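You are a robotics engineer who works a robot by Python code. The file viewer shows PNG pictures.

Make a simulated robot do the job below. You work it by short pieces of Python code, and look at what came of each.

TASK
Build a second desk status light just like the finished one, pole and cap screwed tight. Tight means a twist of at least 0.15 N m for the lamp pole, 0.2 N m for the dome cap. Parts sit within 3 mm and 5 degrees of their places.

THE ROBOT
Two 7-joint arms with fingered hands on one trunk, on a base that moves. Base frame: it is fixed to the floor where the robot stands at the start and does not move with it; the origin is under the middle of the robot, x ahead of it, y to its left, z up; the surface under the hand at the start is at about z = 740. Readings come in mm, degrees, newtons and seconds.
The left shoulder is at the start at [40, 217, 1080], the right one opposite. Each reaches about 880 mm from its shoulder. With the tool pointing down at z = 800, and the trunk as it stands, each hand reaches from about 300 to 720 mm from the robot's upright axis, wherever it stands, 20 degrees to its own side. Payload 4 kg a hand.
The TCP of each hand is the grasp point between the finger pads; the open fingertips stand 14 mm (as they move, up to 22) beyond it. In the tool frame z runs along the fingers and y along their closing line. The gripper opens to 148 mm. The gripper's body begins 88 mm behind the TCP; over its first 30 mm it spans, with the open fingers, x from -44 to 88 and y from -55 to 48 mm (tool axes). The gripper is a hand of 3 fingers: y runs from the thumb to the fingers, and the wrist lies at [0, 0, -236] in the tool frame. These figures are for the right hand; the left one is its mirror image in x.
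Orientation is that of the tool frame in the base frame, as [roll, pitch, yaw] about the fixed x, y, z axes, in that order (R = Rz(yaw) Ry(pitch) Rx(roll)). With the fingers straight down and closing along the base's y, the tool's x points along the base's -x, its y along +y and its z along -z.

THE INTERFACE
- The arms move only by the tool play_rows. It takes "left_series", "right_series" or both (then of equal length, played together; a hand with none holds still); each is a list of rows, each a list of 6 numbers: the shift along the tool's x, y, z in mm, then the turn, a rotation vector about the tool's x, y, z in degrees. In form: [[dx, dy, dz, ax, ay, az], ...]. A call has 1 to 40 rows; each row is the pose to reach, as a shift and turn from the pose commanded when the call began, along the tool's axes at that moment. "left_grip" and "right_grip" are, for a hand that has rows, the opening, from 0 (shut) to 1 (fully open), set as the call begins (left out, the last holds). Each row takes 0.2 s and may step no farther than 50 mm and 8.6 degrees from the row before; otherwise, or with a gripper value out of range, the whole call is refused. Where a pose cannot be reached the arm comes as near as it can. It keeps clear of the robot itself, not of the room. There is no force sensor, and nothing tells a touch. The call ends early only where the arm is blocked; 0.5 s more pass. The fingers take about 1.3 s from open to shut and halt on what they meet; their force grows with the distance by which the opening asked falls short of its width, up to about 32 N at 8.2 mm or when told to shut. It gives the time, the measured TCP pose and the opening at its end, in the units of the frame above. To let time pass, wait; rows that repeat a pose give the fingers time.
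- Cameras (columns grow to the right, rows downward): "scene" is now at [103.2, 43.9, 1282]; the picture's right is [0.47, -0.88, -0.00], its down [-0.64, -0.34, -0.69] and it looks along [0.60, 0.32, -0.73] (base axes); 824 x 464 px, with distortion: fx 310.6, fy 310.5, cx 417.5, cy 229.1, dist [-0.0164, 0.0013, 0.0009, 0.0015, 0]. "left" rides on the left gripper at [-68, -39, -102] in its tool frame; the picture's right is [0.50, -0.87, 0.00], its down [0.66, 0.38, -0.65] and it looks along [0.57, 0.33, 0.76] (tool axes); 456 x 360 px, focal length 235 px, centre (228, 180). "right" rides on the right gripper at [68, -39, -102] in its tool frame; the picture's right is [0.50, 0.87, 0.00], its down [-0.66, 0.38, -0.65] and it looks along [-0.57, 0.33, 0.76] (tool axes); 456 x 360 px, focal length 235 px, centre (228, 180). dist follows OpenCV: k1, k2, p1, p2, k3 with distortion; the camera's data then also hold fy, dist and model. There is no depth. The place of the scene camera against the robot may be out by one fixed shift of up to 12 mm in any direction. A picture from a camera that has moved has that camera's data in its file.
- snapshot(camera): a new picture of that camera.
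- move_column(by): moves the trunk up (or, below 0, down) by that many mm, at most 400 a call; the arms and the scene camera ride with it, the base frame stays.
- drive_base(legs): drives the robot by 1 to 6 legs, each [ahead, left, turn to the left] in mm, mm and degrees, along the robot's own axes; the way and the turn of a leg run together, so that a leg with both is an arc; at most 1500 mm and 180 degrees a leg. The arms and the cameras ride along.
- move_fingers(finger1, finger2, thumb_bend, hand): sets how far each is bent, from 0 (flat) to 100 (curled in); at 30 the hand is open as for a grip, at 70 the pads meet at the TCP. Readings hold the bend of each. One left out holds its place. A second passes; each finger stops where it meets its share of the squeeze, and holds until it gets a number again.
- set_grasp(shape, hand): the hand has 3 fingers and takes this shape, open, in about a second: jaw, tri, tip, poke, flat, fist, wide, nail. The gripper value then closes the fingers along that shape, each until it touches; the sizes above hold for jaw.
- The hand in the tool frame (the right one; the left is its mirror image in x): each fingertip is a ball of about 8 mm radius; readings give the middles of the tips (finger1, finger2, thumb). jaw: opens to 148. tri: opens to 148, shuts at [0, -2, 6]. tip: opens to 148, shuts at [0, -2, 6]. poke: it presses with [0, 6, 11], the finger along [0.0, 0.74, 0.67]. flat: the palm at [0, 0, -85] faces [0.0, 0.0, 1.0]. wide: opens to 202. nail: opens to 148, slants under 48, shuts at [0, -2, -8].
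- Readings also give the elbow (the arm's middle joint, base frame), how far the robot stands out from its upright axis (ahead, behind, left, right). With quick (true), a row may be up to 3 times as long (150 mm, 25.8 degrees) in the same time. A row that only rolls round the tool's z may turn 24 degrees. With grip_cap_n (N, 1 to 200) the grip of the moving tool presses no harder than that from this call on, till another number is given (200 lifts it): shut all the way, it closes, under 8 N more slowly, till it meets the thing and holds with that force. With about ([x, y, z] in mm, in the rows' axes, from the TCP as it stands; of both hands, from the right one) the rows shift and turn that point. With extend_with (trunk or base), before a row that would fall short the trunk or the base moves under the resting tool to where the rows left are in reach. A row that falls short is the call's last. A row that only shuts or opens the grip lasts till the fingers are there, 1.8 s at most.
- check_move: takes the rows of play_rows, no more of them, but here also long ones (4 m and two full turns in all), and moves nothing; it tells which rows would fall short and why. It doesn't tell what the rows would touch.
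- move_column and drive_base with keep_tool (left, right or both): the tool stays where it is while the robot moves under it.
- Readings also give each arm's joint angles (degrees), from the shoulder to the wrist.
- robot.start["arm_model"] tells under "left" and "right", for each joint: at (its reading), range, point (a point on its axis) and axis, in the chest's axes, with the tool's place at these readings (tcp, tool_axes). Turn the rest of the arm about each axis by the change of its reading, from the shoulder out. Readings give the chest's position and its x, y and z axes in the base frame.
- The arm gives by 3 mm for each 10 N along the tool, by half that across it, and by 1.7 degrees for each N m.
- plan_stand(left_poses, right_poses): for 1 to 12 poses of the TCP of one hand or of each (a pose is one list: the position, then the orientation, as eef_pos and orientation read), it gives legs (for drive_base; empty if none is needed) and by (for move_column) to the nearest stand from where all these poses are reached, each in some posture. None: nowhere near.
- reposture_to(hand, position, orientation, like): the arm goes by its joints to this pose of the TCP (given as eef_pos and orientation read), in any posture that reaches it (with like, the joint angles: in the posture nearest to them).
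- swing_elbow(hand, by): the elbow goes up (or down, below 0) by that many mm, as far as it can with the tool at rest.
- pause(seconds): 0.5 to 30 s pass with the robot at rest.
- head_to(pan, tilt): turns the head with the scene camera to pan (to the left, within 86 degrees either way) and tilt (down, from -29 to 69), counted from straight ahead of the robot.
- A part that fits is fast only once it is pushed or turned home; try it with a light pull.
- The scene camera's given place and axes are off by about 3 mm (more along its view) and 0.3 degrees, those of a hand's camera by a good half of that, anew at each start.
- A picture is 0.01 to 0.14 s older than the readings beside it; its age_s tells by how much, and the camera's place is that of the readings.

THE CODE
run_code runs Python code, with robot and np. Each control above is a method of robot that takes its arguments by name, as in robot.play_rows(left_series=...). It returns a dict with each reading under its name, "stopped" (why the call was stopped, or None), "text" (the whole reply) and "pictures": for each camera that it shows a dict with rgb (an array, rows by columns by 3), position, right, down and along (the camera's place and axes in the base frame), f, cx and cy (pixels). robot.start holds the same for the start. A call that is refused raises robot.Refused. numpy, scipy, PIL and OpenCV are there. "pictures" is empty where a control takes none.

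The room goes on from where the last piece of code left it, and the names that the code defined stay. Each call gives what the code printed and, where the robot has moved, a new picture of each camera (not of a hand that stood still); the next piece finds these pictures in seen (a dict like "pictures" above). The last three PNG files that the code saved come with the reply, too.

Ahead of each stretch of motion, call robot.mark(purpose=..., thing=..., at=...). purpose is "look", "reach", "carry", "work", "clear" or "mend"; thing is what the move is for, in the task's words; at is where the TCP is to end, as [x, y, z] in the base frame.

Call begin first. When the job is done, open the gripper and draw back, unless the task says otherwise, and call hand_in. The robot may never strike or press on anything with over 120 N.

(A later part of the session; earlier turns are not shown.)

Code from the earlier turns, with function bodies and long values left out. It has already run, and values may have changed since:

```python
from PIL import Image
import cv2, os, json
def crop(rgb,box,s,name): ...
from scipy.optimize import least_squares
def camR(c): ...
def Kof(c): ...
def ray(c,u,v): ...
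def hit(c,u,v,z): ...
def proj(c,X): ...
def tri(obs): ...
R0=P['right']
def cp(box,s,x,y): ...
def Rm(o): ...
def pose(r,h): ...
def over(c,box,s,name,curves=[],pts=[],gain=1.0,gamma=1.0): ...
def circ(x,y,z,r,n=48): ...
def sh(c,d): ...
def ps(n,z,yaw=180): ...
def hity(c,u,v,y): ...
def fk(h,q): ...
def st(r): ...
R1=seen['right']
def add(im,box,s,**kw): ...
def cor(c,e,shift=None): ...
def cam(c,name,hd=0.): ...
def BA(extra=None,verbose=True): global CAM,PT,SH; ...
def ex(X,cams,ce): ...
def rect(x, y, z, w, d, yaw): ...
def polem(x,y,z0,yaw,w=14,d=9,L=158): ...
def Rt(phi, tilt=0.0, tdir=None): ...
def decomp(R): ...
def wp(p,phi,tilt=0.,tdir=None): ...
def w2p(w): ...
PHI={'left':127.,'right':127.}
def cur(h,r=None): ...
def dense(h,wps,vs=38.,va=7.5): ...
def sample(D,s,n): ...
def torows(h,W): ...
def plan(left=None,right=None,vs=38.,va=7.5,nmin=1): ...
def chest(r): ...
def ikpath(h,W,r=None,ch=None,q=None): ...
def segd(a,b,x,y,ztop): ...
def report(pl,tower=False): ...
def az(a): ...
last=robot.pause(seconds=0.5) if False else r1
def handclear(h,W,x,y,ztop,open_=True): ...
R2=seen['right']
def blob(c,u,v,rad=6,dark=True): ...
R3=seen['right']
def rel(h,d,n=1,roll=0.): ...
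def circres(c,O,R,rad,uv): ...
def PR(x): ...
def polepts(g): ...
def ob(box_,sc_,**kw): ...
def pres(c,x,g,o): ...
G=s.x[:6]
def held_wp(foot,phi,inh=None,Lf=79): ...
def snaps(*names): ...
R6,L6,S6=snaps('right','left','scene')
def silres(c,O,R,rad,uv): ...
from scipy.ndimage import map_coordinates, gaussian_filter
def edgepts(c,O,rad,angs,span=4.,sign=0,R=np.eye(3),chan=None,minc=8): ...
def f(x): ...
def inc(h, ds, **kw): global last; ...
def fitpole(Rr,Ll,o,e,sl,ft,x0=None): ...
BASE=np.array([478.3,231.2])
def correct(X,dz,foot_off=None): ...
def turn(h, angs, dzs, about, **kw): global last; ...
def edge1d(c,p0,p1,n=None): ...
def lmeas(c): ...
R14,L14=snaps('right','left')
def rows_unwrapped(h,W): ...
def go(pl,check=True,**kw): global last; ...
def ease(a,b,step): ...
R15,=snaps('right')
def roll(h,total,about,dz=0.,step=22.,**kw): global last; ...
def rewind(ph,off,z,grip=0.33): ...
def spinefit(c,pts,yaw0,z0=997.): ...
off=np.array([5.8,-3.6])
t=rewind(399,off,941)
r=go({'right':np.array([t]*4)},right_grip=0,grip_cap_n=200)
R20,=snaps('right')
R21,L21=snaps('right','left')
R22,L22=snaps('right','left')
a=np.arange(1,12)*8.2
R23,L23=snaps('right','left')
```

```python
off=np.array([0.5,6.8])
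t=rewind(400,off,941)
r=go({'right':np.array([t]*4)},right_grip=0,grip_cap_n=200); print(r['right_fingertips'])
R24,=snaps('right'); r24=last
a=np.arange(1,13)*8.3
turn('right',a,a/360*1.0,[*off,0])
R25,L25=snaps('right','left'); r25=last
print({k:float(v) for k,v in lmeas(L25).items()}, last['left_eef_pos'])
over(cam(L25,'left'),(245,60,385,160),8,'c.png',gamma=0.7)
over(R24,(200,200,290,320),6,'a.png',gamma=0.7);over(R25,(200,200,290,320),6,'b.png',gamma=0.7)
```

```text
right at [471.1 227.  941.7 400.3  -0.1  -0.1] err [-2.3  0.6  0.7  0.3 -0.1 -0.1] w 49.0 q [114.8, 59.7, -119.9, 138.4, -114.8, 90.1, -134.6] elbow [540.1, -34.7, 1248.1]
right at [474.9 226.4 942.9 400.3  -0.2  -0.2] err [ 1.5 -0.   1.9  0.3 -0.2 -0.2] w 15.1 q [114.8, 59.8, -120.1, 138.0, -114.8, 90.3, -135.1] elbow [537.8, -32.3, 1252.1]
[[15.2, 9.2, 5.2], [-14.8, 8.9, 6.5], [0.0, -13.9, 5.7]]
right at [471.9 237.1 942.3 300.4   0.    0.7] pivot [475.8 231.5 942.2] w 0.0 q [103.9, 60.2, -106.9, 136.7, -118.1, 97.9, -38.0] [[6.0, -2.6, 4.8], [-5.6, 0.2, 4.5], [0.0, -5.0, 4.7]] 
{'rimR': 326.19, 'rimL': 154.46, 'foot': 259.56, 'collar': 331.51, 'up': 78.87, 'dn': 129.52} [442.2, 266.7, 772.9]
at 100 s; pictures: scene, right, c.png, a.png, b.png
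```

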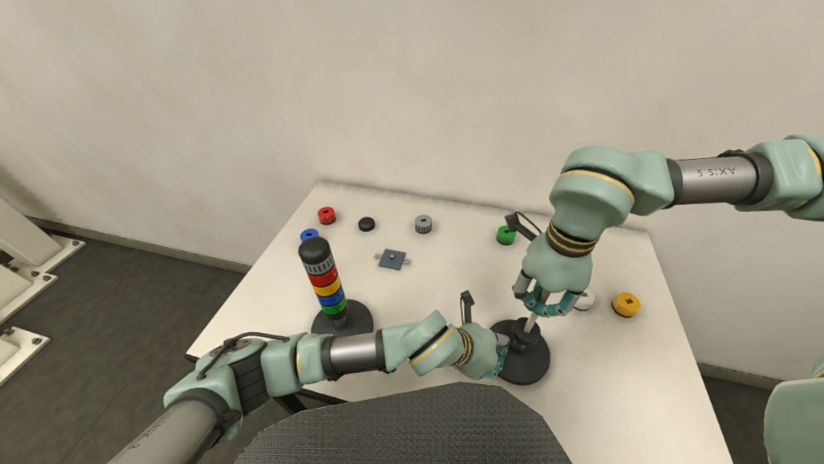

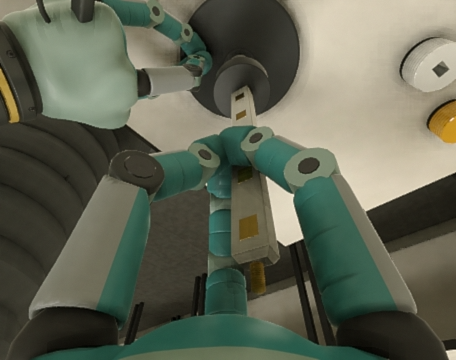

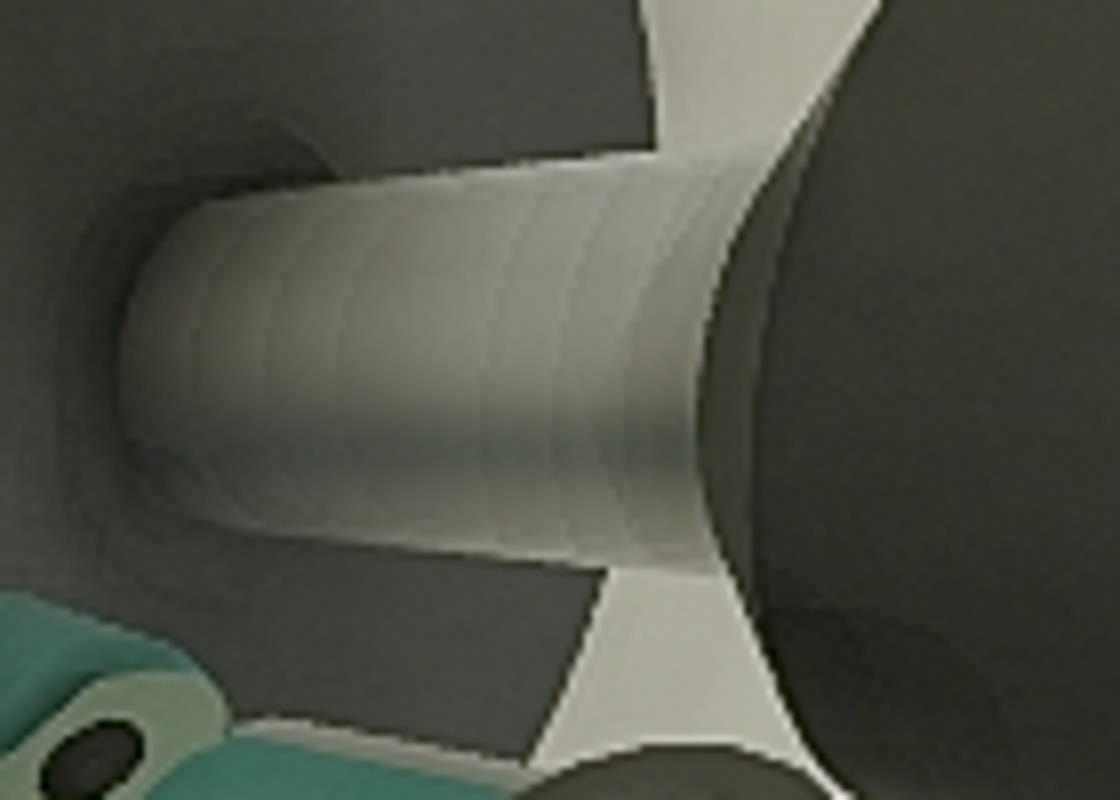

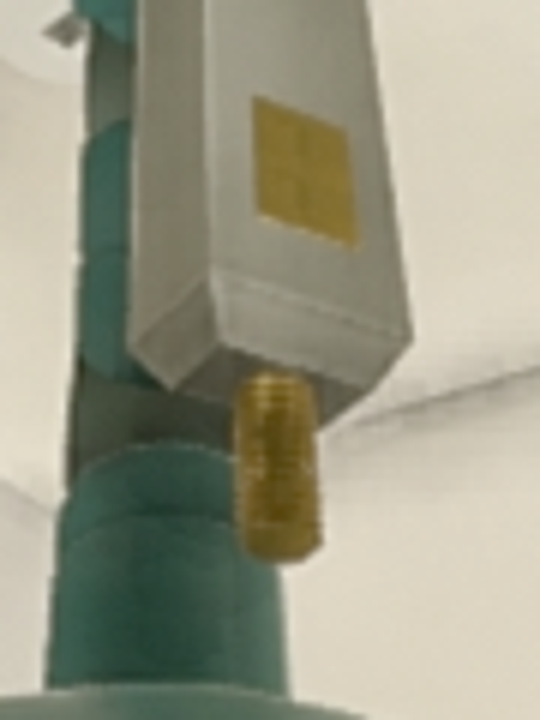

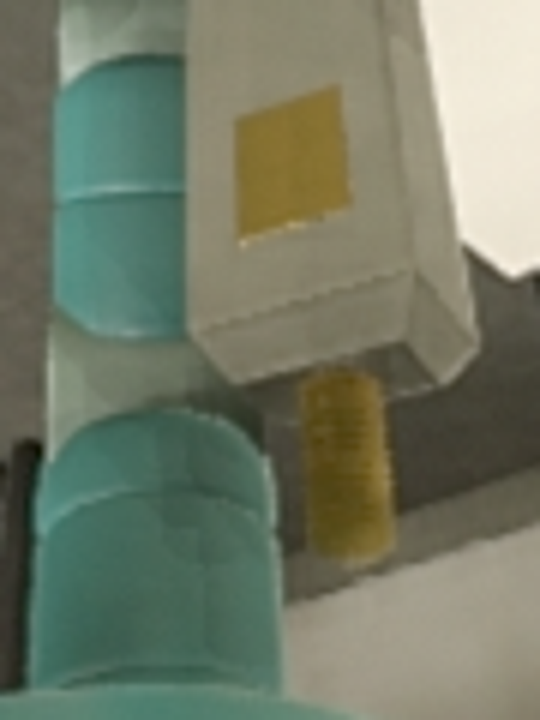

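```python
robot.mark(purpose='clear',thing='lamp pole',at=[*BASE,1060])
c0=cur('right'); t=wp([479.5,231.5,950],300.4)
r=go({'right':np.array([c0,c0,(c0+t)/2,t])},right_grip=0.5)
R26,L26=snaps('right','left'); r26=last
print({k:float(v) for k,v in lmeas(L26).items()}, last['left_eef_pos'])
over(R26,(180,180,280,300),8,'a.png',gamma=0.7)
over(R26,(150,0,310,140),7,'b.png',gamma=0.6)
```

```text
right at [482.5 231.3 950.5 300.5  -0.1  -0.2] err [ 3.  -0.2  0.5  0.1 -0.1 -0.2] w 74.5 q [105.7, 61.6, -107.1, 136.0, -118.0, 99.4, -40.8] elbow [544.9, -38.6, 1222.1]
{'rimR': 326.47, 'rimL': 154.48, 'foot': 259.52, 'collar': 331.5, 'up': 79.43, 'dn': 129.59} [442.2, 266.6, 772.9]
at 102 s; pictures: scene, right, a.png, b.png
```

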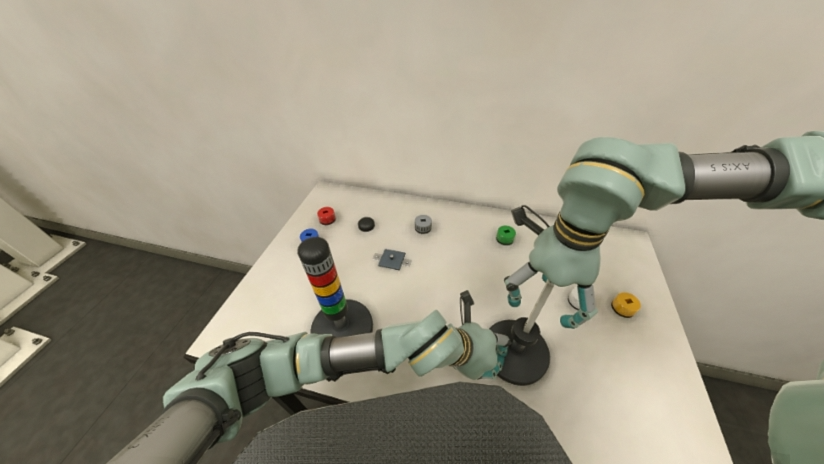

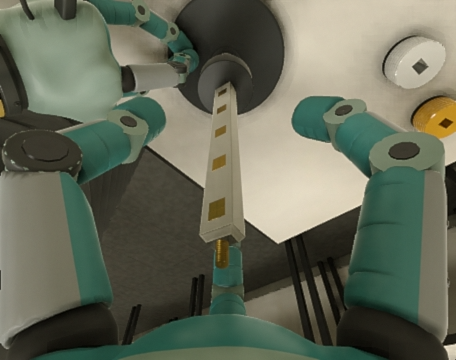

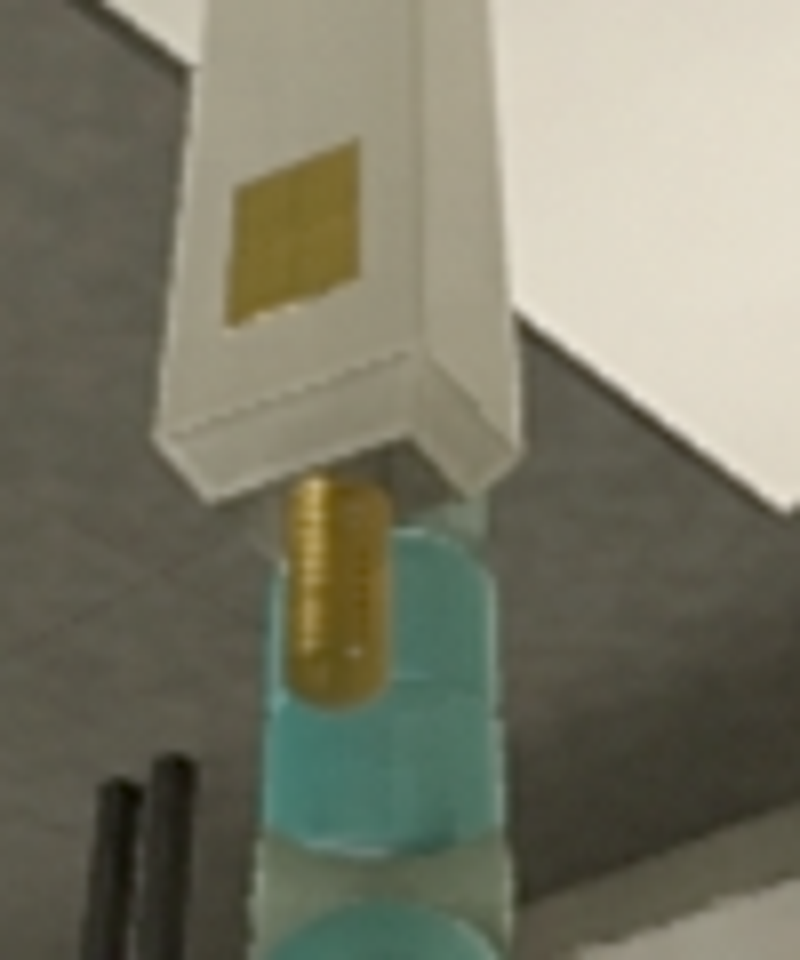

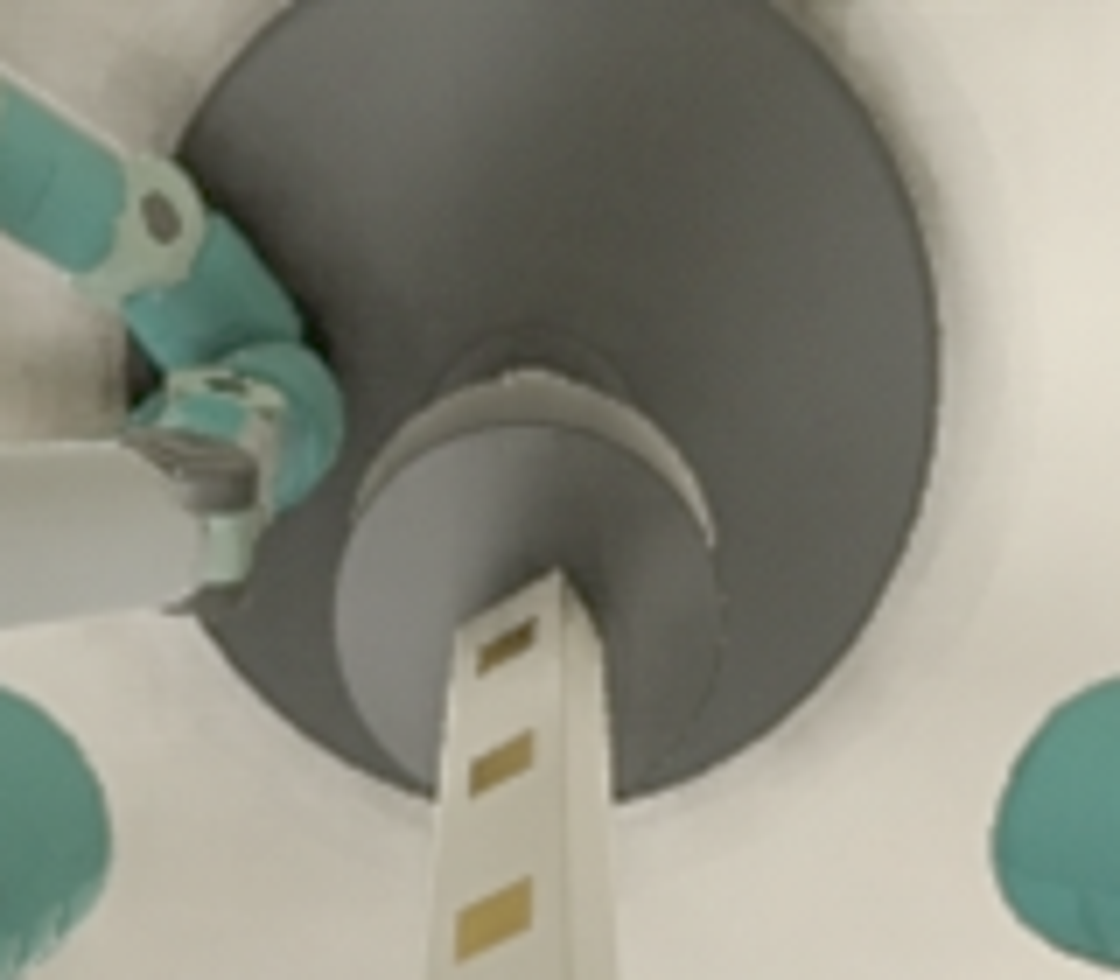

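```python
c=cam(R26,'right')
o=ob((180,180),8,l=(153,437),n=(420,350),r=(526,452),tl=(207,503),tn=(410,435),tr=(470,502),s=(337,685)); o.update(ob((150,0),7,bn=(558,567)))
e=[cp((150,0),7,*p) for p in[(530,421),(400,475),(660,472),(335,620),(722,610),(365,730),(690,725)]]
s=least_squares(lambda x:np.r_[pres(c,np.r_[x,0,0],G,o),circres(c,*PR(np.r_[x,0,0]),25,e)],[480,231,838,90]); print(s.x,s.fun.round(1))
SP=s.x.copy()
E=edgepts(c,np.r_[SP[:2],750],68.4,np.arange(-70,60,5),sign=1); print(least_squares(lambda x:circres(c,np.r_[x[:2],750],np.eye(3),68.4,E),BASE,loss='soft_l1',f_scale=.3).x)
def topview(c,O,half=32,ppm=6,R=np.eye(3),gamma=0.8):
    t=(np.arange(2*half*ppm)+.5)/ppm-half; X,Y=np.meshgrid(t,-t)
    Q=O+X.ravel()[:,None]*R[:,0]+Y.ravel()[:,None]*R[:,1]; uv=proj(c,Q).astype(np.float32)
    im=cv2.remap(c['rgb'],uv[:,0].reshape(X.shape),uv[:,1].reshape(X.shape),cv2.INTER_CUBIC)
    return (255*(im/255.)**gamma).astype(np.uint8)
def holefit(c,O,R=np.eye(3),yaw0=None,w=15.6,d=10.8):
    # dark rectangle on the module's top: returns centre (in plane coords) and normal direction of its broad side
    im=topview(c,O,20,8,R,1).astype(float); g=im.max(2)
    t=(np.arange(320)+.5)/8-20; X,Y=np.meshgrid(t,-t)
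    bg=np.median(g[np.hypot(X,Y)<17]); sm=gaussian_filter(g,8); sm[np.hypot(X,Y)>10]=999; i=np.unravel_index(sm.argmin(),sm.shape); x0,y0=X[i],Y[i]
    m=(np.hypot(X-x0,Y-y0)<13); m[::2]=0; m[:,::2]=0; xs,ys,gs=X[m],Y[m],g[m]
    from scipy.special import erf
    def f(x):
        n=az(x[2]); a=(xs-x[0])*n[0]+(ys-x[1])*n[1]; b=-(xs-x[0])*n[1]+(ys-x[1])*n[0]
        k=0.25*(erf((a+x[4]/2)/x[5])-erf((a-x[4]/2)/x[5]))*(erf((b+x[3]/2)/x[5])-erf((b-x[3]/2)/x[5]))
        return np.r_[x[6]*(1-k)+x[7]*k-gs,(x[3]-w)*30,(x[4]-d)*30]
    best=min((least_squares(f,[x0,y0,y,w,d,1.,bg,g[i]]) for y in ([yaw0] if yaw0 is not None else (0,45,90,135))),key=lambda s:s.cost)
    x=best.x; return O+x[0]*R[:,0]+x[1]*R[:,1],(x[2]+90)%180-90,x[3:6]
tiles=[]
for nm,cs in dict(green=[R6,R14,R23],yellow=[R0,R15,R23],blue=[R2,R3,R23],red=[R1,R22],grey=[R1,R6,R23],white=[R26]).items():
    for c in cs:
        c=cam(c,'right'); O=np.r_[PT[nm][:2],772]; print(nm,*holefit(c,O)); tiles.append(topview(c,O,32,3))
while len(tiles)%5: tiles.append(tiles[0]*0)
Image.fromarray(np.vstack([np.hstack(tiles[i:i+5]) for i in range(0,len(tiles),5)])).save('a.png')
```

```text
[478.77 230.95 838.92  90.02] [ 1.2  0.5  0.3 -0.3 -1.2  0.4  0.4 -0.1 -0.3 -0.1 -0.2 -0.2 -0.2  0.2  0.1  0.2 -0.2 -0.8  0.1 -0.2 -0.   0.6 -0. ]
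[479.2  231.04]
green [787.6  337.94 772.  ] 47.142516904188824 [14.29  9.07  2.17]
green [787.76 337.11 772.  ] 44.96296335774983 [14.65  9.06  2.15]
green [784.93 335.87 772.  ] 43.169533224431376 [14.41  8.6   2.25]
yellow [694.55  28.71 772.  ] 40.7626503008446 [14.82  9.5   1.82]
yellow [693.24  31.61 772.  ] 39.86120344362686 [13.98  9.65  1.9 ]
yellow [702.72  20.21 772.  ] -89.78182219439665 [27.1  18.36  0.63]
blue [535.22 823.38 772.  ] 18.80315912480104 [14.45  9.57  2.02]
blue [535.09 825.27 772.  ] 18.805887683691793 [14.26  9.82  1.75]
blue [531.64 821.96 772.  ] 17.092826056576143 [14.04  8.31  3.18]
red [629.6 841.5 772. ] 48.22378210767545 [14.95  9.85  2.8 ]
red [631.42 836.4  772.  ] 45.81252524576519 [14.8   8.81  3.05]
grey [726.05 565.66 772.  ] 37.96113261964416 [14.63  9.29  1.78]
grey [725.33 565.9  772.  ] 34.89060952716545 [15.16  9.24  1.71]
grey [722.65 561.93 772.  ] 32.38103066501395 [14.9   9.01  2.3 ]
white [667.97 125.07 772.  ] 26.24024708475679 [15.26 10.43  0.81]
at 102 s; pictures: a.png
```

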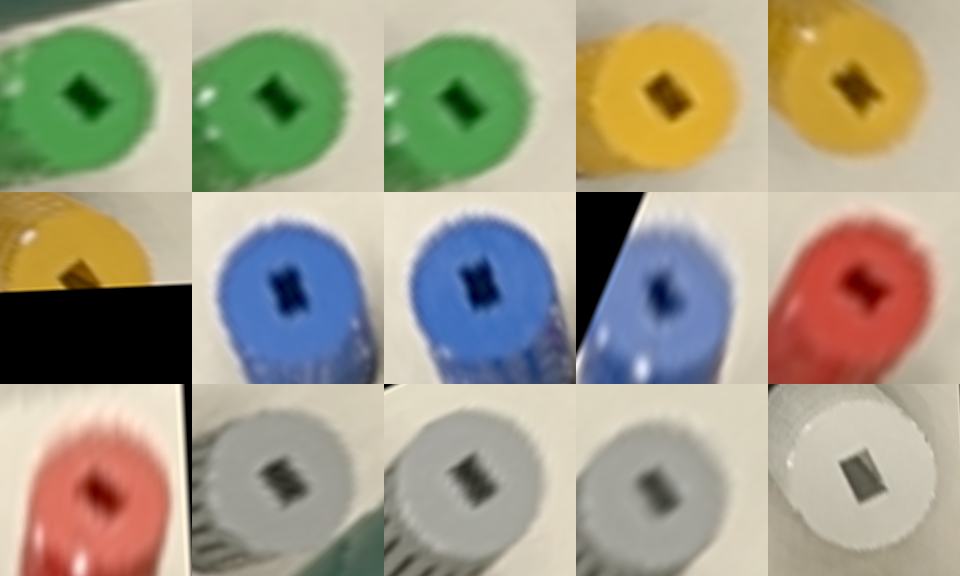

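```python
BASE=np.array([479.2,231.2])
robot.mark(purpose='clear',thing='lamp pole',at=[480,231,1065])
l0=cur('left')
pl=plan(left=[l0+np.r_[-10,9,25,0,0,0],wp([385,325,885],136,34,138),wp([295,425,1000],132,20,138),wp([205,530,1085],129,8,138),wp([60,760,1110],127)],right=[wp([480,231,1000],300.4),wp([480,231,1045],290),wp([520,225,1075],240)])
report(pl); print(handclear('left',pl['left'],360,596,1000,False))
r=go(pl,left_grip=0.0,right_grip=0.62)
S27,R27=snaps('scene','right')
robot.mark(purpose='reach',thing='green module',at=[790,338,765])
r=robot.drive_base(legs=[[-4,8,13]]); last=r; st(r); PHI['left']+=13; PHI['right']+=13
```

```text
left 22 q [ 120.   79.  -90.  119. -128.  147. -104.] elbow [-195.  767. 1231.] err 0.02 to model (upper,fore,hand) [190. 140. 166.] to tower [485. 210.]
right 22 q [ 119.   61.  -99.  123. -110.  119.   -2.] elbow [ 534.  -51. 1269.] err 0.0 to model (upper,fore,hand) [554. 421. 384.] to tower [295. 179.]
every row is in reach
left fingertips at the last pose, as now bent (base frame): [[66.0, 763.0, 1106.0], [58.0, 758.0, 1107.0], [67.0, 754.0, 1107.0]]
right fingertips at the last pose, as now bent (base frame): [[541.0, 185.0, 1069.0], [474.0, 225.0, 1069.0], [541.0, 263.0, 1069.0]]
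100
left at [  63.4  757.6 1113.4  126.9    0.3    0.2] err [ 3.4 -2.4  3.4 -0.1  0.3  0.2] w 0.1 q [122.5, 77.5, -91.4, 120.2, -127.7, 147.3, -102.8] elbow [-190.9, 774.0, 1235.0]
right at [ 517.7  224.4 1074.8  240.     0.1    0.2] err [-2.3 -0.6 -0.2  0.   0.1  0.2] w 91.8 q [121.2, 62.5, -101.0, 123.9, -108.5, 117.9, -1.6] elbow [526.1, -56.9, 1272.1]
stopped None; time 108.9; left_eef_pos [-63.1, 753.4, 1112.4]; left_orientation [179.4, 0.0, -130.1]; left_grip_width 0.1; left_joint angles [122.4, 77.4, -91.4, 120.2, -127.7, 147.2, -102.8]; left_elbow [-315.5, 706.5, 1236.3]; right_eef_pos [502.7, 335.0, 1073.8]; right_orientation [179.9, 0.4, -16.9]; right_grip_width 91.8; right_joint angles [121.2, 62.5, -101.1, 123.8, -108.6, 117.9, -1.6]; right_elbow [572.1, 64.2, 1274.2]; robot x, y, heading [34.5, 244.1, 50.0]; chest position [37.9, 245.2, 1175.5];
at 109 s; pictures: scene, right, left
```

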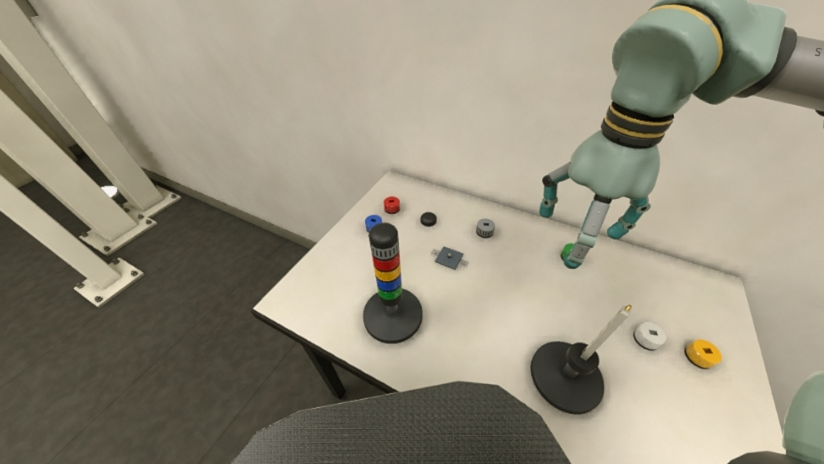

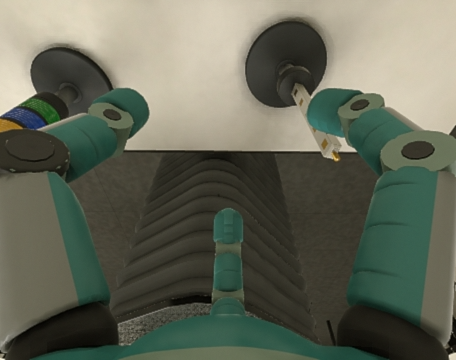

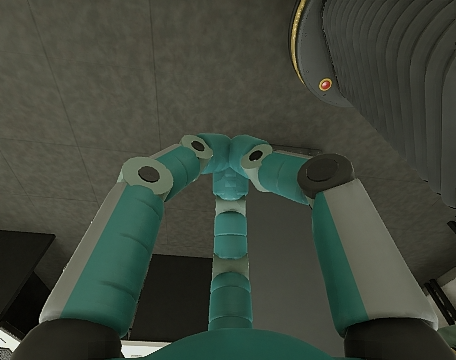

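```python
HD=50.
GP=np.array([789.5,338.0])
pl=plan(right=[wp([680,337,1000],244),wp([*GP,840],235)])
report(pl)
r=go(pl,right_grip=0.55)
R28,=snaps('right'); r28=last; c=cam(R28,'right')
print(holefit(c,np.r_[GP,771],yaw0=45))
over(c,(160,40,300,180),7,'a.png',curves=[circ(*GP,771,25),circ(*GP,739,25)])
```

```text
right 12 q [  86.   51. -106.   52. -106.   87.  -31.] elbow [ 593.  153. 1149.] err 0.01 to model (upper,fore,hand) [478. 419. 309.] to tower [165. 195.]
every row is in reach
right fingertips at the last pose, as now bent (base frame): [[811.0, 290.0, 836.0], [735.0, 343.0, 836.0], [820.0, 382.0, 837.0]]
right at [789.3 337.6 842.3 234.7  -0.1  -0. ] err [-0.2 -0.4  2.3 -0.3 -0.1 -0. ] w 80.5 q [86.1, 52.4, -104.8, 53.6, -107.2, 88.2, -30.2] elbow [593.1, 146.6, 1155.9]
(array([791.27, 338.86, 771.  ]), np.float64(45.914587253674654), array([15.52, 10.52, -0.61]))
at 112 s; pictures: scene, right, a.png
```

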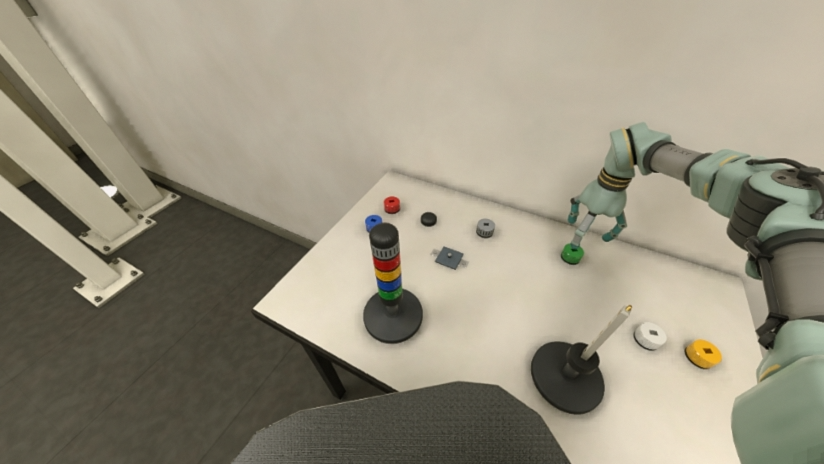

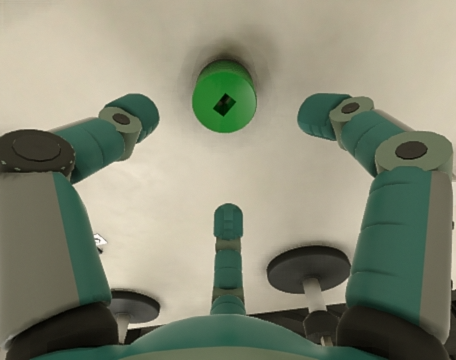

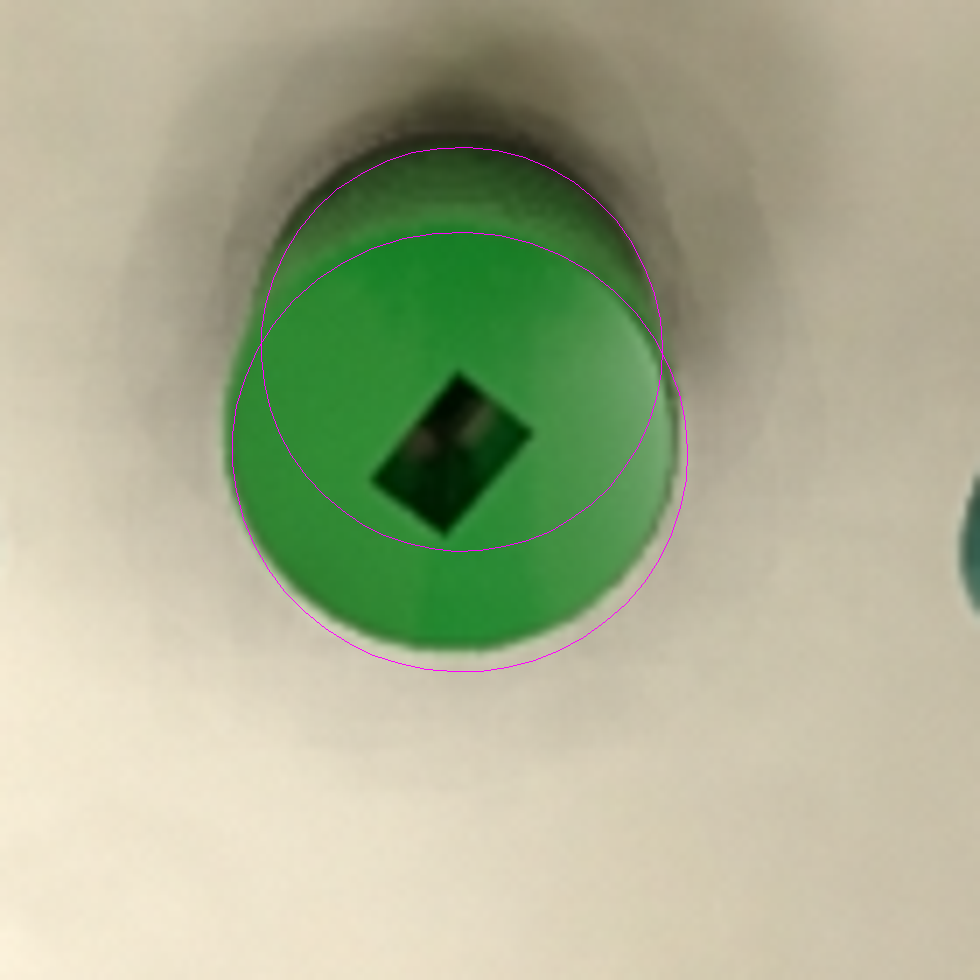

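```python
GP=np.array([791.2,338.9])
r=go(plan(right=[wp([*GP,800],234.7),wp([*GP,763],234.7)],vs=20))
R29,=snaps('right')
t=cur('right')
r=robot.play_rows(right_series=[[0,0,0,0,0,0]],right_grip=0,grip_cap_n=16); last=r; print(r['right_grip_width'],r['right_fingertips'],r['time'])
R30,=snaps('right'); r30=last
over(cam(R29,'right'),(140,60,320,240),5,'a.png',curves=[circ(*GP,771,25),circ(*GP,739,25)])
over(cam(R30,'right'),(140,60,320,240),5,'b.png',curves=[circ(*GP,771,25),circ(*GP,739,25)])
```

```text
right at [791.9 339.6 763.7 234.8   0.   -0.1] err [ 0.7  0.7  0.7  0.1  0.  -0.1] w 80.5 q [75.2, 46.6, -101.3, 41.5, -102.7, 79.7, -33.3] elbow [579.7, 178.4, 1102.8]
45.6 [[25.5, 15.2, 5.2], [-27.1, 16.1, 5.5], [0.2, -28.7, 5.1]] 116.0
at 116 s; pictures: scene, right, a.png, b.png
```

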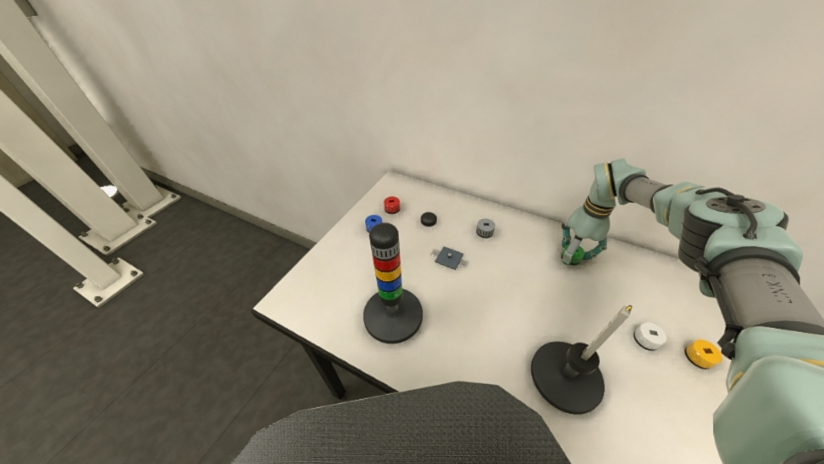

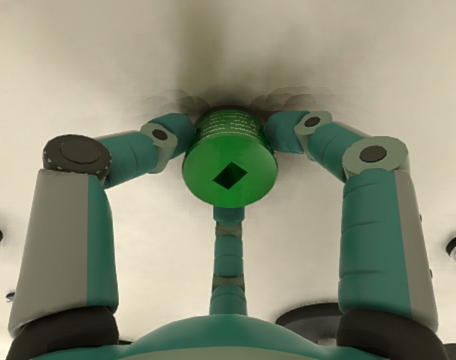

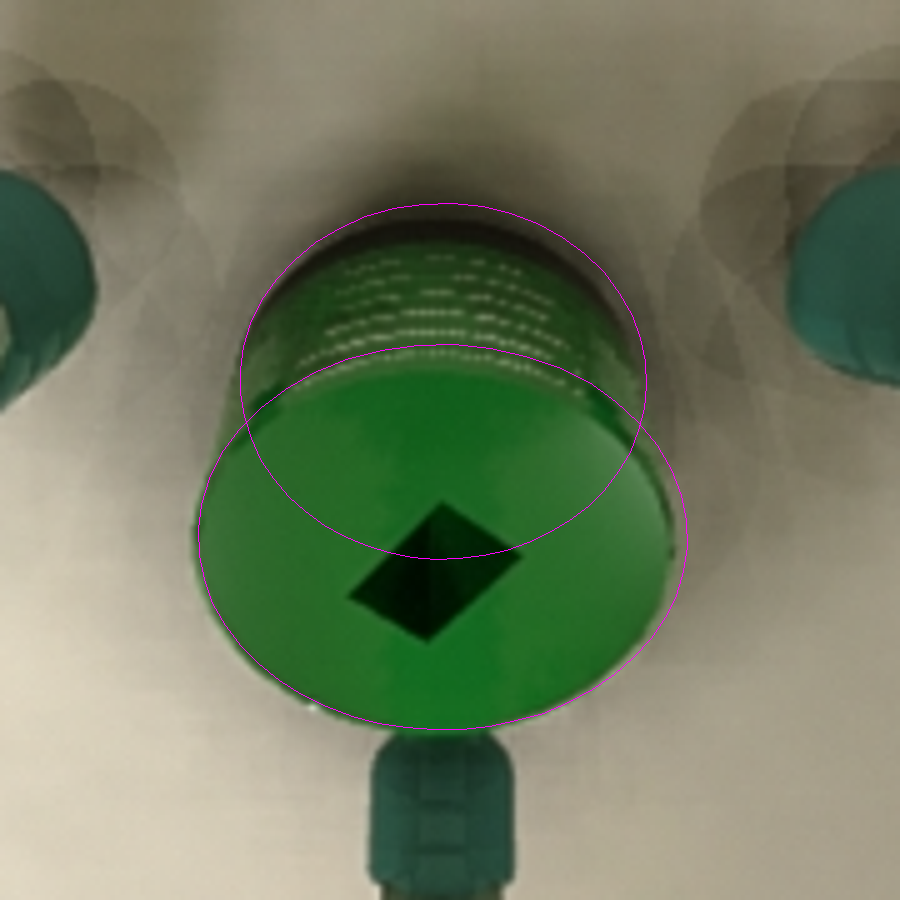

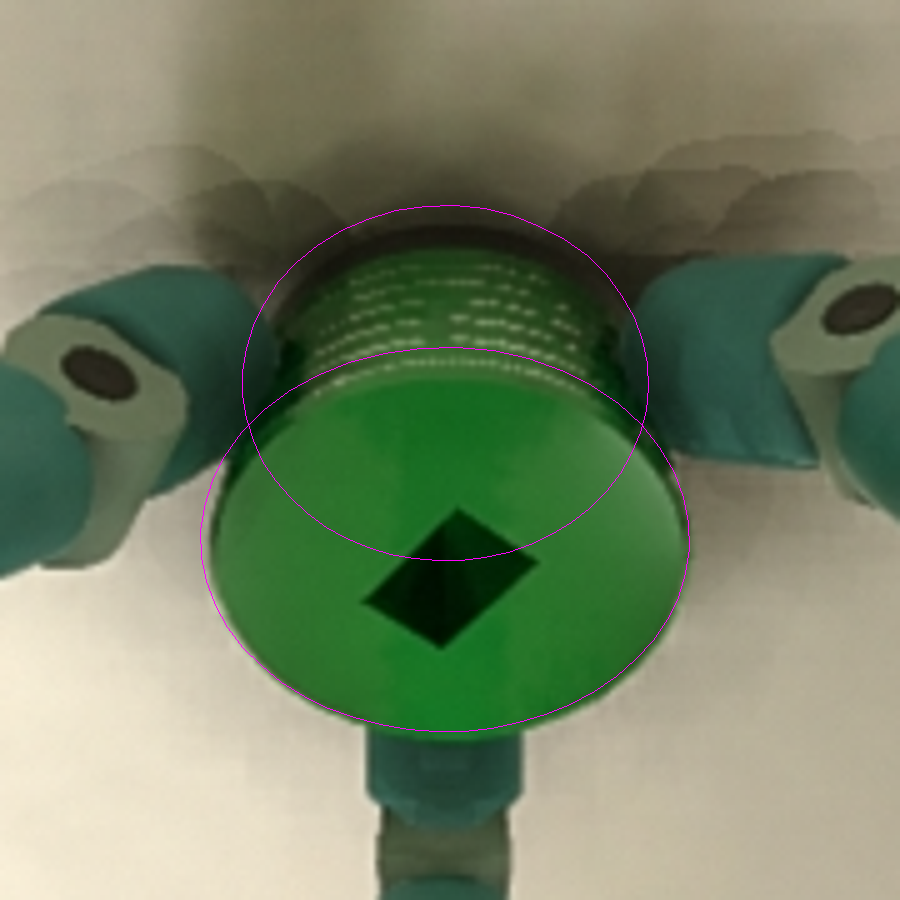

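```python
robot.mark(purpose='carry',thing='green module',at=[*BASE,945])
pl=plan(right=[wp([*GP,790],234.8),wp([740,322,930],245),wp([620,280,1060],263),wp([*BASE,1098],278.9)],vs=36)
report(pl); r=go(pl); print(r['right_fingertips'])
R31,S31=snaps('right','scene'); r31=last
over(cam(R31,'right'),(170,20,290,220),6,'a.png',gamma=0.7)
over(cam(R31,'right'),(200,60,260,120),14,'b.png',gamma=0.8,curves=polem(*BASE,838.5,90,14.6,9.7,157.6)[1:2]+[circ(*BASE,1008.8,2)])
```

```text
right 17 q [ 134.   77. -102.  135. -109.  132.  -36.] elbow [ 549.  -26. 1249.] err 0.01 to model (upper,fore,hand) [459. 471. 392.] to tower [129. 153.]
every row is in reach
right fingertips at the last pose, as now bent (base frame): [[507.0, 219.0, 1093.0], [455.0, 210.0, 1093.0], [474.0, 258.0, 1093.0]]
right at [ 478.7  229.8 1099.6  278.8    0.    -0.1] err [-0.5 -1.4  1.6 -0.1  0.  -0.1] w 45.7 q [133.5, 77.7, -100.2, 135.3, -109.6, 133.6, -37.2] elbow [546.5, -25.9, 1250.5]
[[25.5, 15.2, 5.2], [-26.7, 15.2, 4.8], [0.2, -28.7, 5.1]]
at 120 s; pictures: scene, right, a.png, b.png
```

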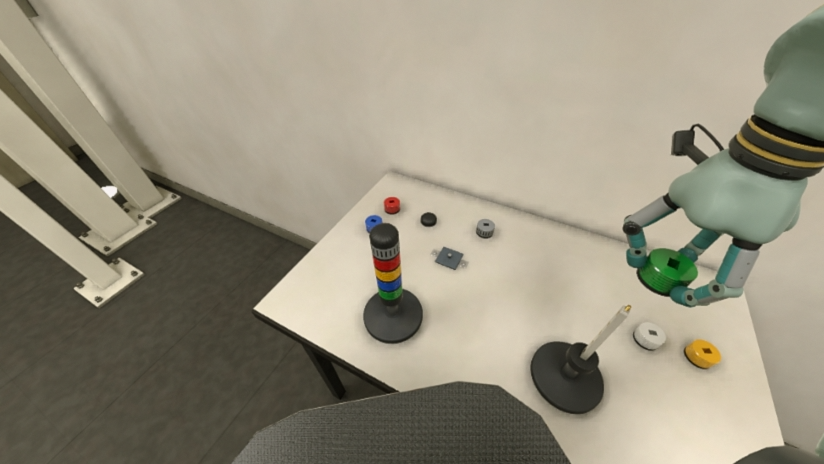

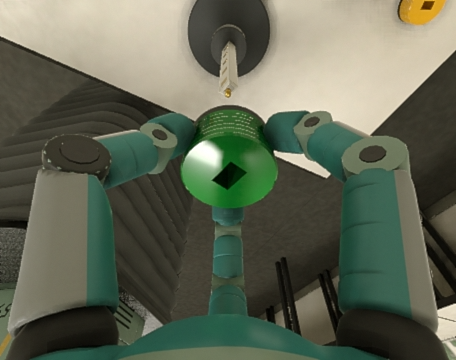

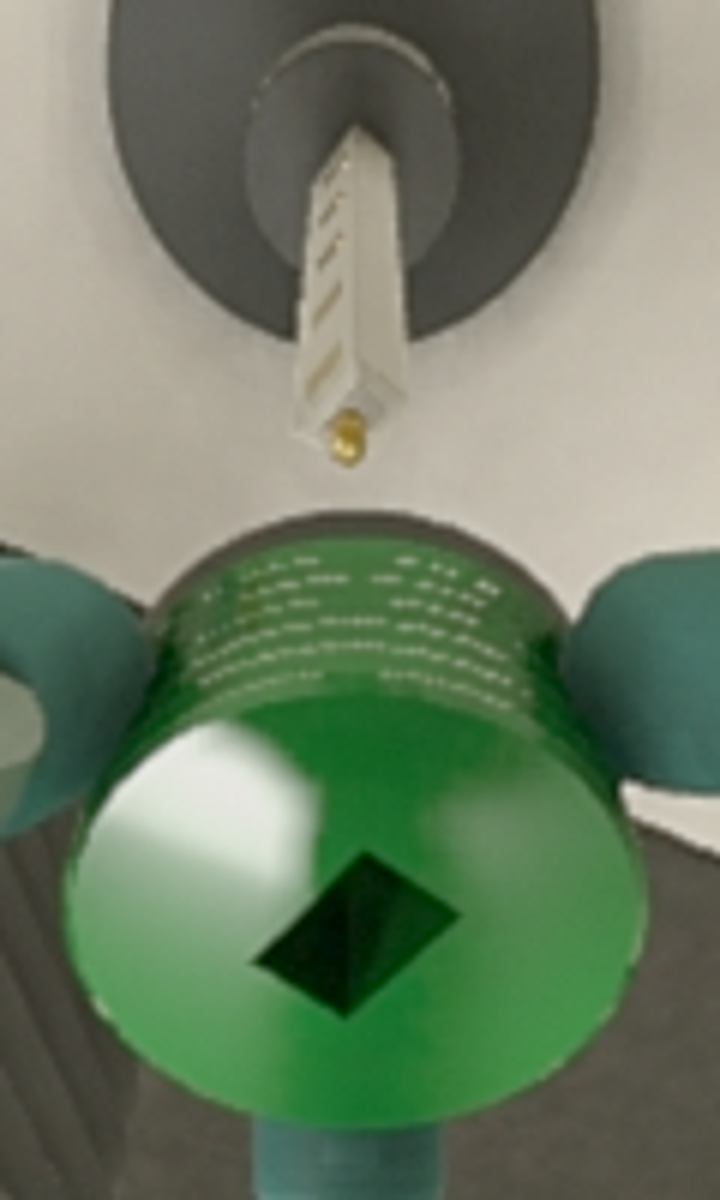

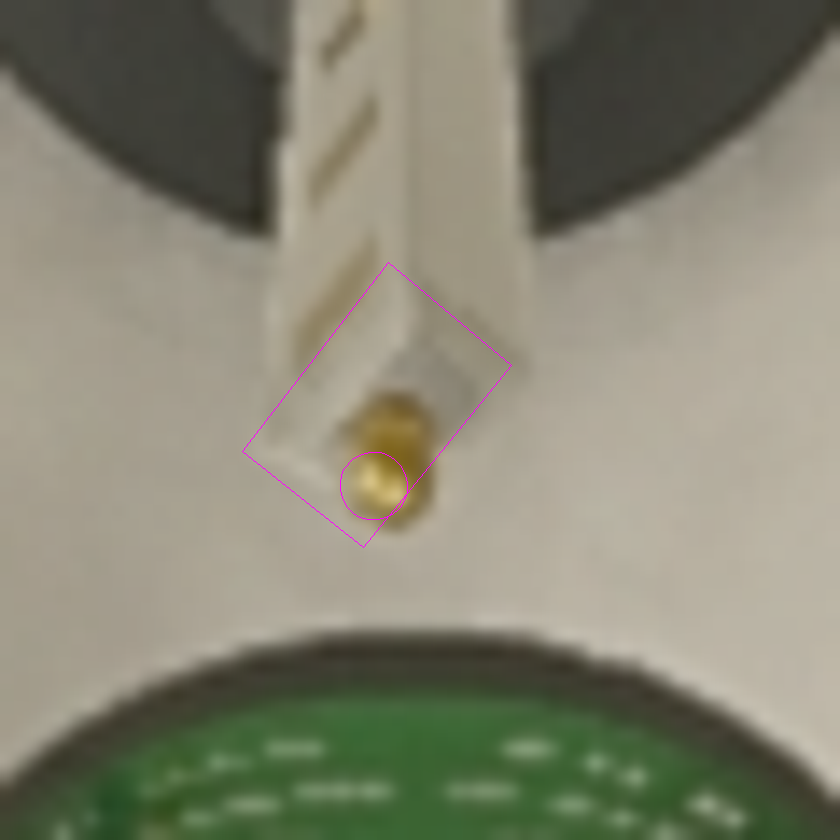

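```python
def studpx(c,guess,rad=9):
    u0,v0=np.round(guess).astype(int); p=c['rgb'][v0-rad:v0+rad+1,u0-rad:u0+rad+1].astype(float)
    y=(p[...,0]+p[...,1])/2-p[...,2]; y=y-np.median(y); w=np.clip(y-0.3*y.max(),0,None)
    from scipy.ndimage import label
    lb,n=label(w>0); w=w*(lb==lb[np.unravel_index(w.argmax(),w.shape)]); w=np.minimum(w,0.35*y.max())
    yy,xx=np.mgrid[-rad:rad+1,-rad:rad+1]; return np.array([u0+(w*xx).sum()/w.sum(),v0+(w*yy).sum()/w.sum()])
def holecorners(c,O,R,yaw):
    q,y,d=holefit(c,O,R,yaw0=yaw); n=np.r_[az(y),0];t=np.array([-n[1],n[0],0])
    y+=180*np.round((yaw-y)/180); n=R@np.r_[az(y),0]; t=R@np.r_[az(y+90),0]
    return proj(c,[q+a*t*d[0]/2+b*n*d[1]/2 for a,b in[(1,1),(1,-1),(-1,-1),(-1,1)]]),q,y
MD=dict(rt=24.6,rb=25.,h=32.)
def modobs(c,O,yaw):
    hc,q,y=holecorners(c,O,np.eye(3),yaw); ca=np.degrees(np.arctan2(*(c['position']-q)[[1,0]]))
    top=edgepts(c,q,24.6,ca+np.r_[np.arange(80,160,6),np.arange(204,284,6)],span=4)
    bot=edgepts(c,q-[0,0,32],25,ca+np.arange(-42,43,4),span=4.5,sign=1)
    return hc,top,bot,q,y
def modres(c,x,md,o):
    O,R=PR(x); hc,top,bot=o[:3]
    return np.r_[(proj(c,[O+R@np.array([b*10.5/2,a*15.5/2,0]) for a,b in[(1,1),(1,-1),(-1,-1),(-1,1)]])-hc).ravel()*1.5,circres(c,O-R[:,2]*md.get('e',0),R,md['rt'],top),circres(c,O-R[:,2]*md['h'],R,md['rb'],bot)]
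c28,c29=cam(R28,'right'),cam(R29,'right'); o28=modobs(c28,np.r_[GP,771],46); o29=modobs(c29,np.r_[GP,771],46)
def f(x):
    md=dict(rt=x[0],e=x[1],rb=x[2],h=x[3]); return np.r_[modres(c28,np.r_[x[4:8],0,0],md,o28),modres(c29,np.r_[x[8:12],0,0],md,o29),(x[6]-771)*.5,(x[10]-771)*.5,(x[3]-32)*2]
s=least_squares(f,np.r_[24.6,0.5,25,32,GP,771,46,GP,771,46],loss='soft_l1',f_scale=.3); print(s.x,np.median(np.abs(s.fun)))
MD=dict(rt=s.x[0],e=s.x[1],rb=s.x[2],h=s.x[3])
def modpose(c,O,yaw,show=None):
    o=modobs(c,O,yaw); s=least_squares(lambda x:np.r_[modres(c,x,MD,o),x[4:]*0.15],np.r_[o[3],o[4],0,0],loss='soft_l1',f_scale=.3)
    if show:
        O_,R_=PR(s.x); u=proj(c,O_)[0].astype(int); box=(u[0]-65,u[1]-90,u[0]+65,u[1]+45)
        cv=[O_+circ(0,0,-MD['e'],MD['rt'])@R_.T,O_+circ(0,0,-MD['h'],MD['rb'])@R_.T,O_+rect(0,0,0,15.5,10.5,0)@R_.T]
        over(c,box,6,show,curves=cv,gamma=0.7)
    return s.x,np.median(np.abs(s.fun))
c31=cam(R31,'right'); x,e=modpose(c31,pose(r31,'right')[0]+[0,0,8],90,'a.png'); print(x,e)
sp=studpx(c31,proj(c31,[*BASE,1004])[0]); ST=hit(c31,*sp,1004); print(sp,ST)
print(modpose(cam(R30,'right'),np.r_[GP,771],46))
cs=cam(S31,'scene',HD); sp2=studpx(cs,proj(cs,[*BASE,1004])[0],6); print(sp2,tri([(c31,*sp),(cs,*sp2)]))
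```

```text
[ 24.87   1.29  24.89  32.   791.38 338.75 771.17  45.93 789.86 339.93 771.39  45.87] 0.1256315781747728
[ 478.67  227.61 1109.73   99.61   -2.17    3.67] 0.24504428484087704
[227.34  92.57] [ 479.46  230.24 1004.  ]
(array([789.67, 338.61, 771.91,  46.05,  -0.34,   0.2 ]), np.float64(0.11065100336117756))
[627.31 307.68] (array([ 479.53,  231.29, 1004.08]), [array([-0.92, -0.81]), array([0.8, 0.3])])
at 120 s; pictures: a.png
```

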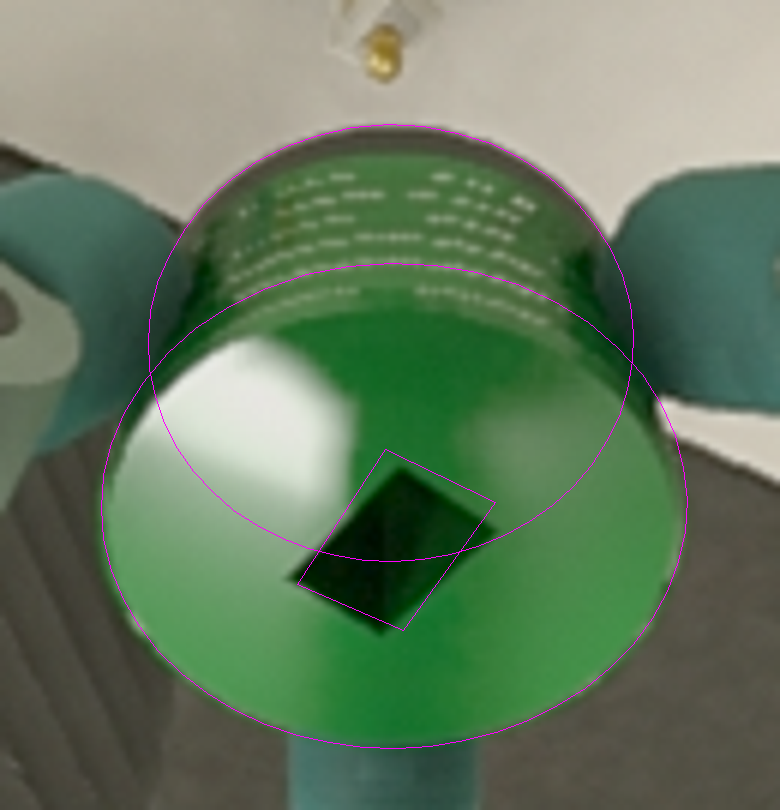

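```python
def edge_at(g,p0,n,span=2.5):
    t=np.arange(-span,span+.01,0.25); xy=p0+t[:,None]*n; pr=map_coordinates(g,[xy[:,1],xy[:,0]],order=1)
    m=pr[4:]-pr[:-4];tt=t[2:-2];i=m.argmax();lo,hi=max(0,i-4),i+5;w=np.clip(m[lo:hi]-.5*m[i],0,None)
    return None if m[i]<5 else p0+n*(w@tt[lo:hi])/w.sum()
def holecorners(c,O,R,yaw):
    im=topview(c,O,20,8,R,1).astype(float); g=im.max(2); t=(np.arange(320)+.5)/8-20; X,Y=np.meshgrid(t,-t)
    sm=gaussian_filter(np.log(g+10),12); sm[np.hypot(X,Y)>9]=999; i=np.unravel_index(sm.argmin(),sm.shape)
    ring=(np.hypot(X-X[i],Y-Y[i])>11)&(np.hypot(X-X[i],Y-Y[i])<14); thr=0.68*np.percentile(g[ring],15)+0.32*g[i]
    from scipy.ndimage import label
    lb,_=label(g<thr); m=lb==lb[i]; q=O+X[m].mean()*R[:,0]+Y[m].mean()*R[:,1]; y=yaw
    G_=c['rgb'].astype(float).max(2)
    for it,span in enumerate((3.,2.,2.)):
        pts=[]
        for k,(h,l) in enumerate(((5.25,7.75),(7.75,5.25))*2):
            n=R@np.r_[az(y+90*k),0]; tt=R@np.r_[az(y+90*k+90),0]
            for s_ in np.linspace(-0.7*l,0.7*l,9):
                a=proj(c,q+n*h+tt*s_)[0]; b=proj(c,q+n*h+tt*(s_+1))[0]-a; nn=np.array([b[1],-b[0]])/np.linalg.norm(b)
                if nn@(proj(c,q+n*(h+1)+tt*s_)[0]-a)<0: nn=-nn
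                e=edge_at(G_,a,nn,span)
                if e is not None:
                    d=ray(c,*e); pts.append((k,R.T@(c['position']+d*((O-c['position'])@R[:,2])/(d@R[:,2])-O)))
        s=least_squares(lambda x:np.array([(p[:2]-x[:2])@az(x[2]+90*k)-(x[3],x[4])[k%2] for k,p in pts]),np.r_[(R.T@(q-O))[:2],y,5.25,7.75],loss='soft_l1',f_scale=.15)
        q=O+s.x[0]*R[:,0]+s.x[1]*R[:,1]; y=s.x[2]
    n=R@np.r_[az(y),0]; t=R@np.r_[az(y+90),0]
    return proj(c,[q+a*t*s.x[4]+b*n*s.x[3] for a,b in[(1,1),(1,-1),(-1,-1),(-1,1)]]),q,y
o28=modobs(c28,np.r_[GP,771],46); o29=modobs(c29,np.r_[GP,771],46)
s=least_squares(f,np.r_[24.6,0.5,25,32,GP,771,46,GP,771,46],loss='soft_l1',f_scale=.3); print(s.x,np.median(np.abs(s.fun)))
MD=dict(rt=s.x[0],e=s.x[1],rb=s.x[2],h=s.x[3])
x,e=modpose(c31,pose(r31,'right')[0]+[0,0,8],90,'a.png'); print(x,e)
print(modpose(cam(R30,'right'),np.r_[GP,771],46), r30['right_eef_pos'])
```

```text
[ 24.85   1.3   24.85  31.99 791.46 338.72 771.37  45.54 789.95 339.91 771.5   45.59] 0.12781257090854026
[ 477.51  226.99 1109.63   89.85   -0.95    0.74] 0.1047702629098578
(array([789.78, 338.58, 772.01,  45.84,  -0.27,   0.29]), np.float64(0.10050847727670928)) [792.1, 339.8, 763.7]
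at 120 s; pictures: a.png
```

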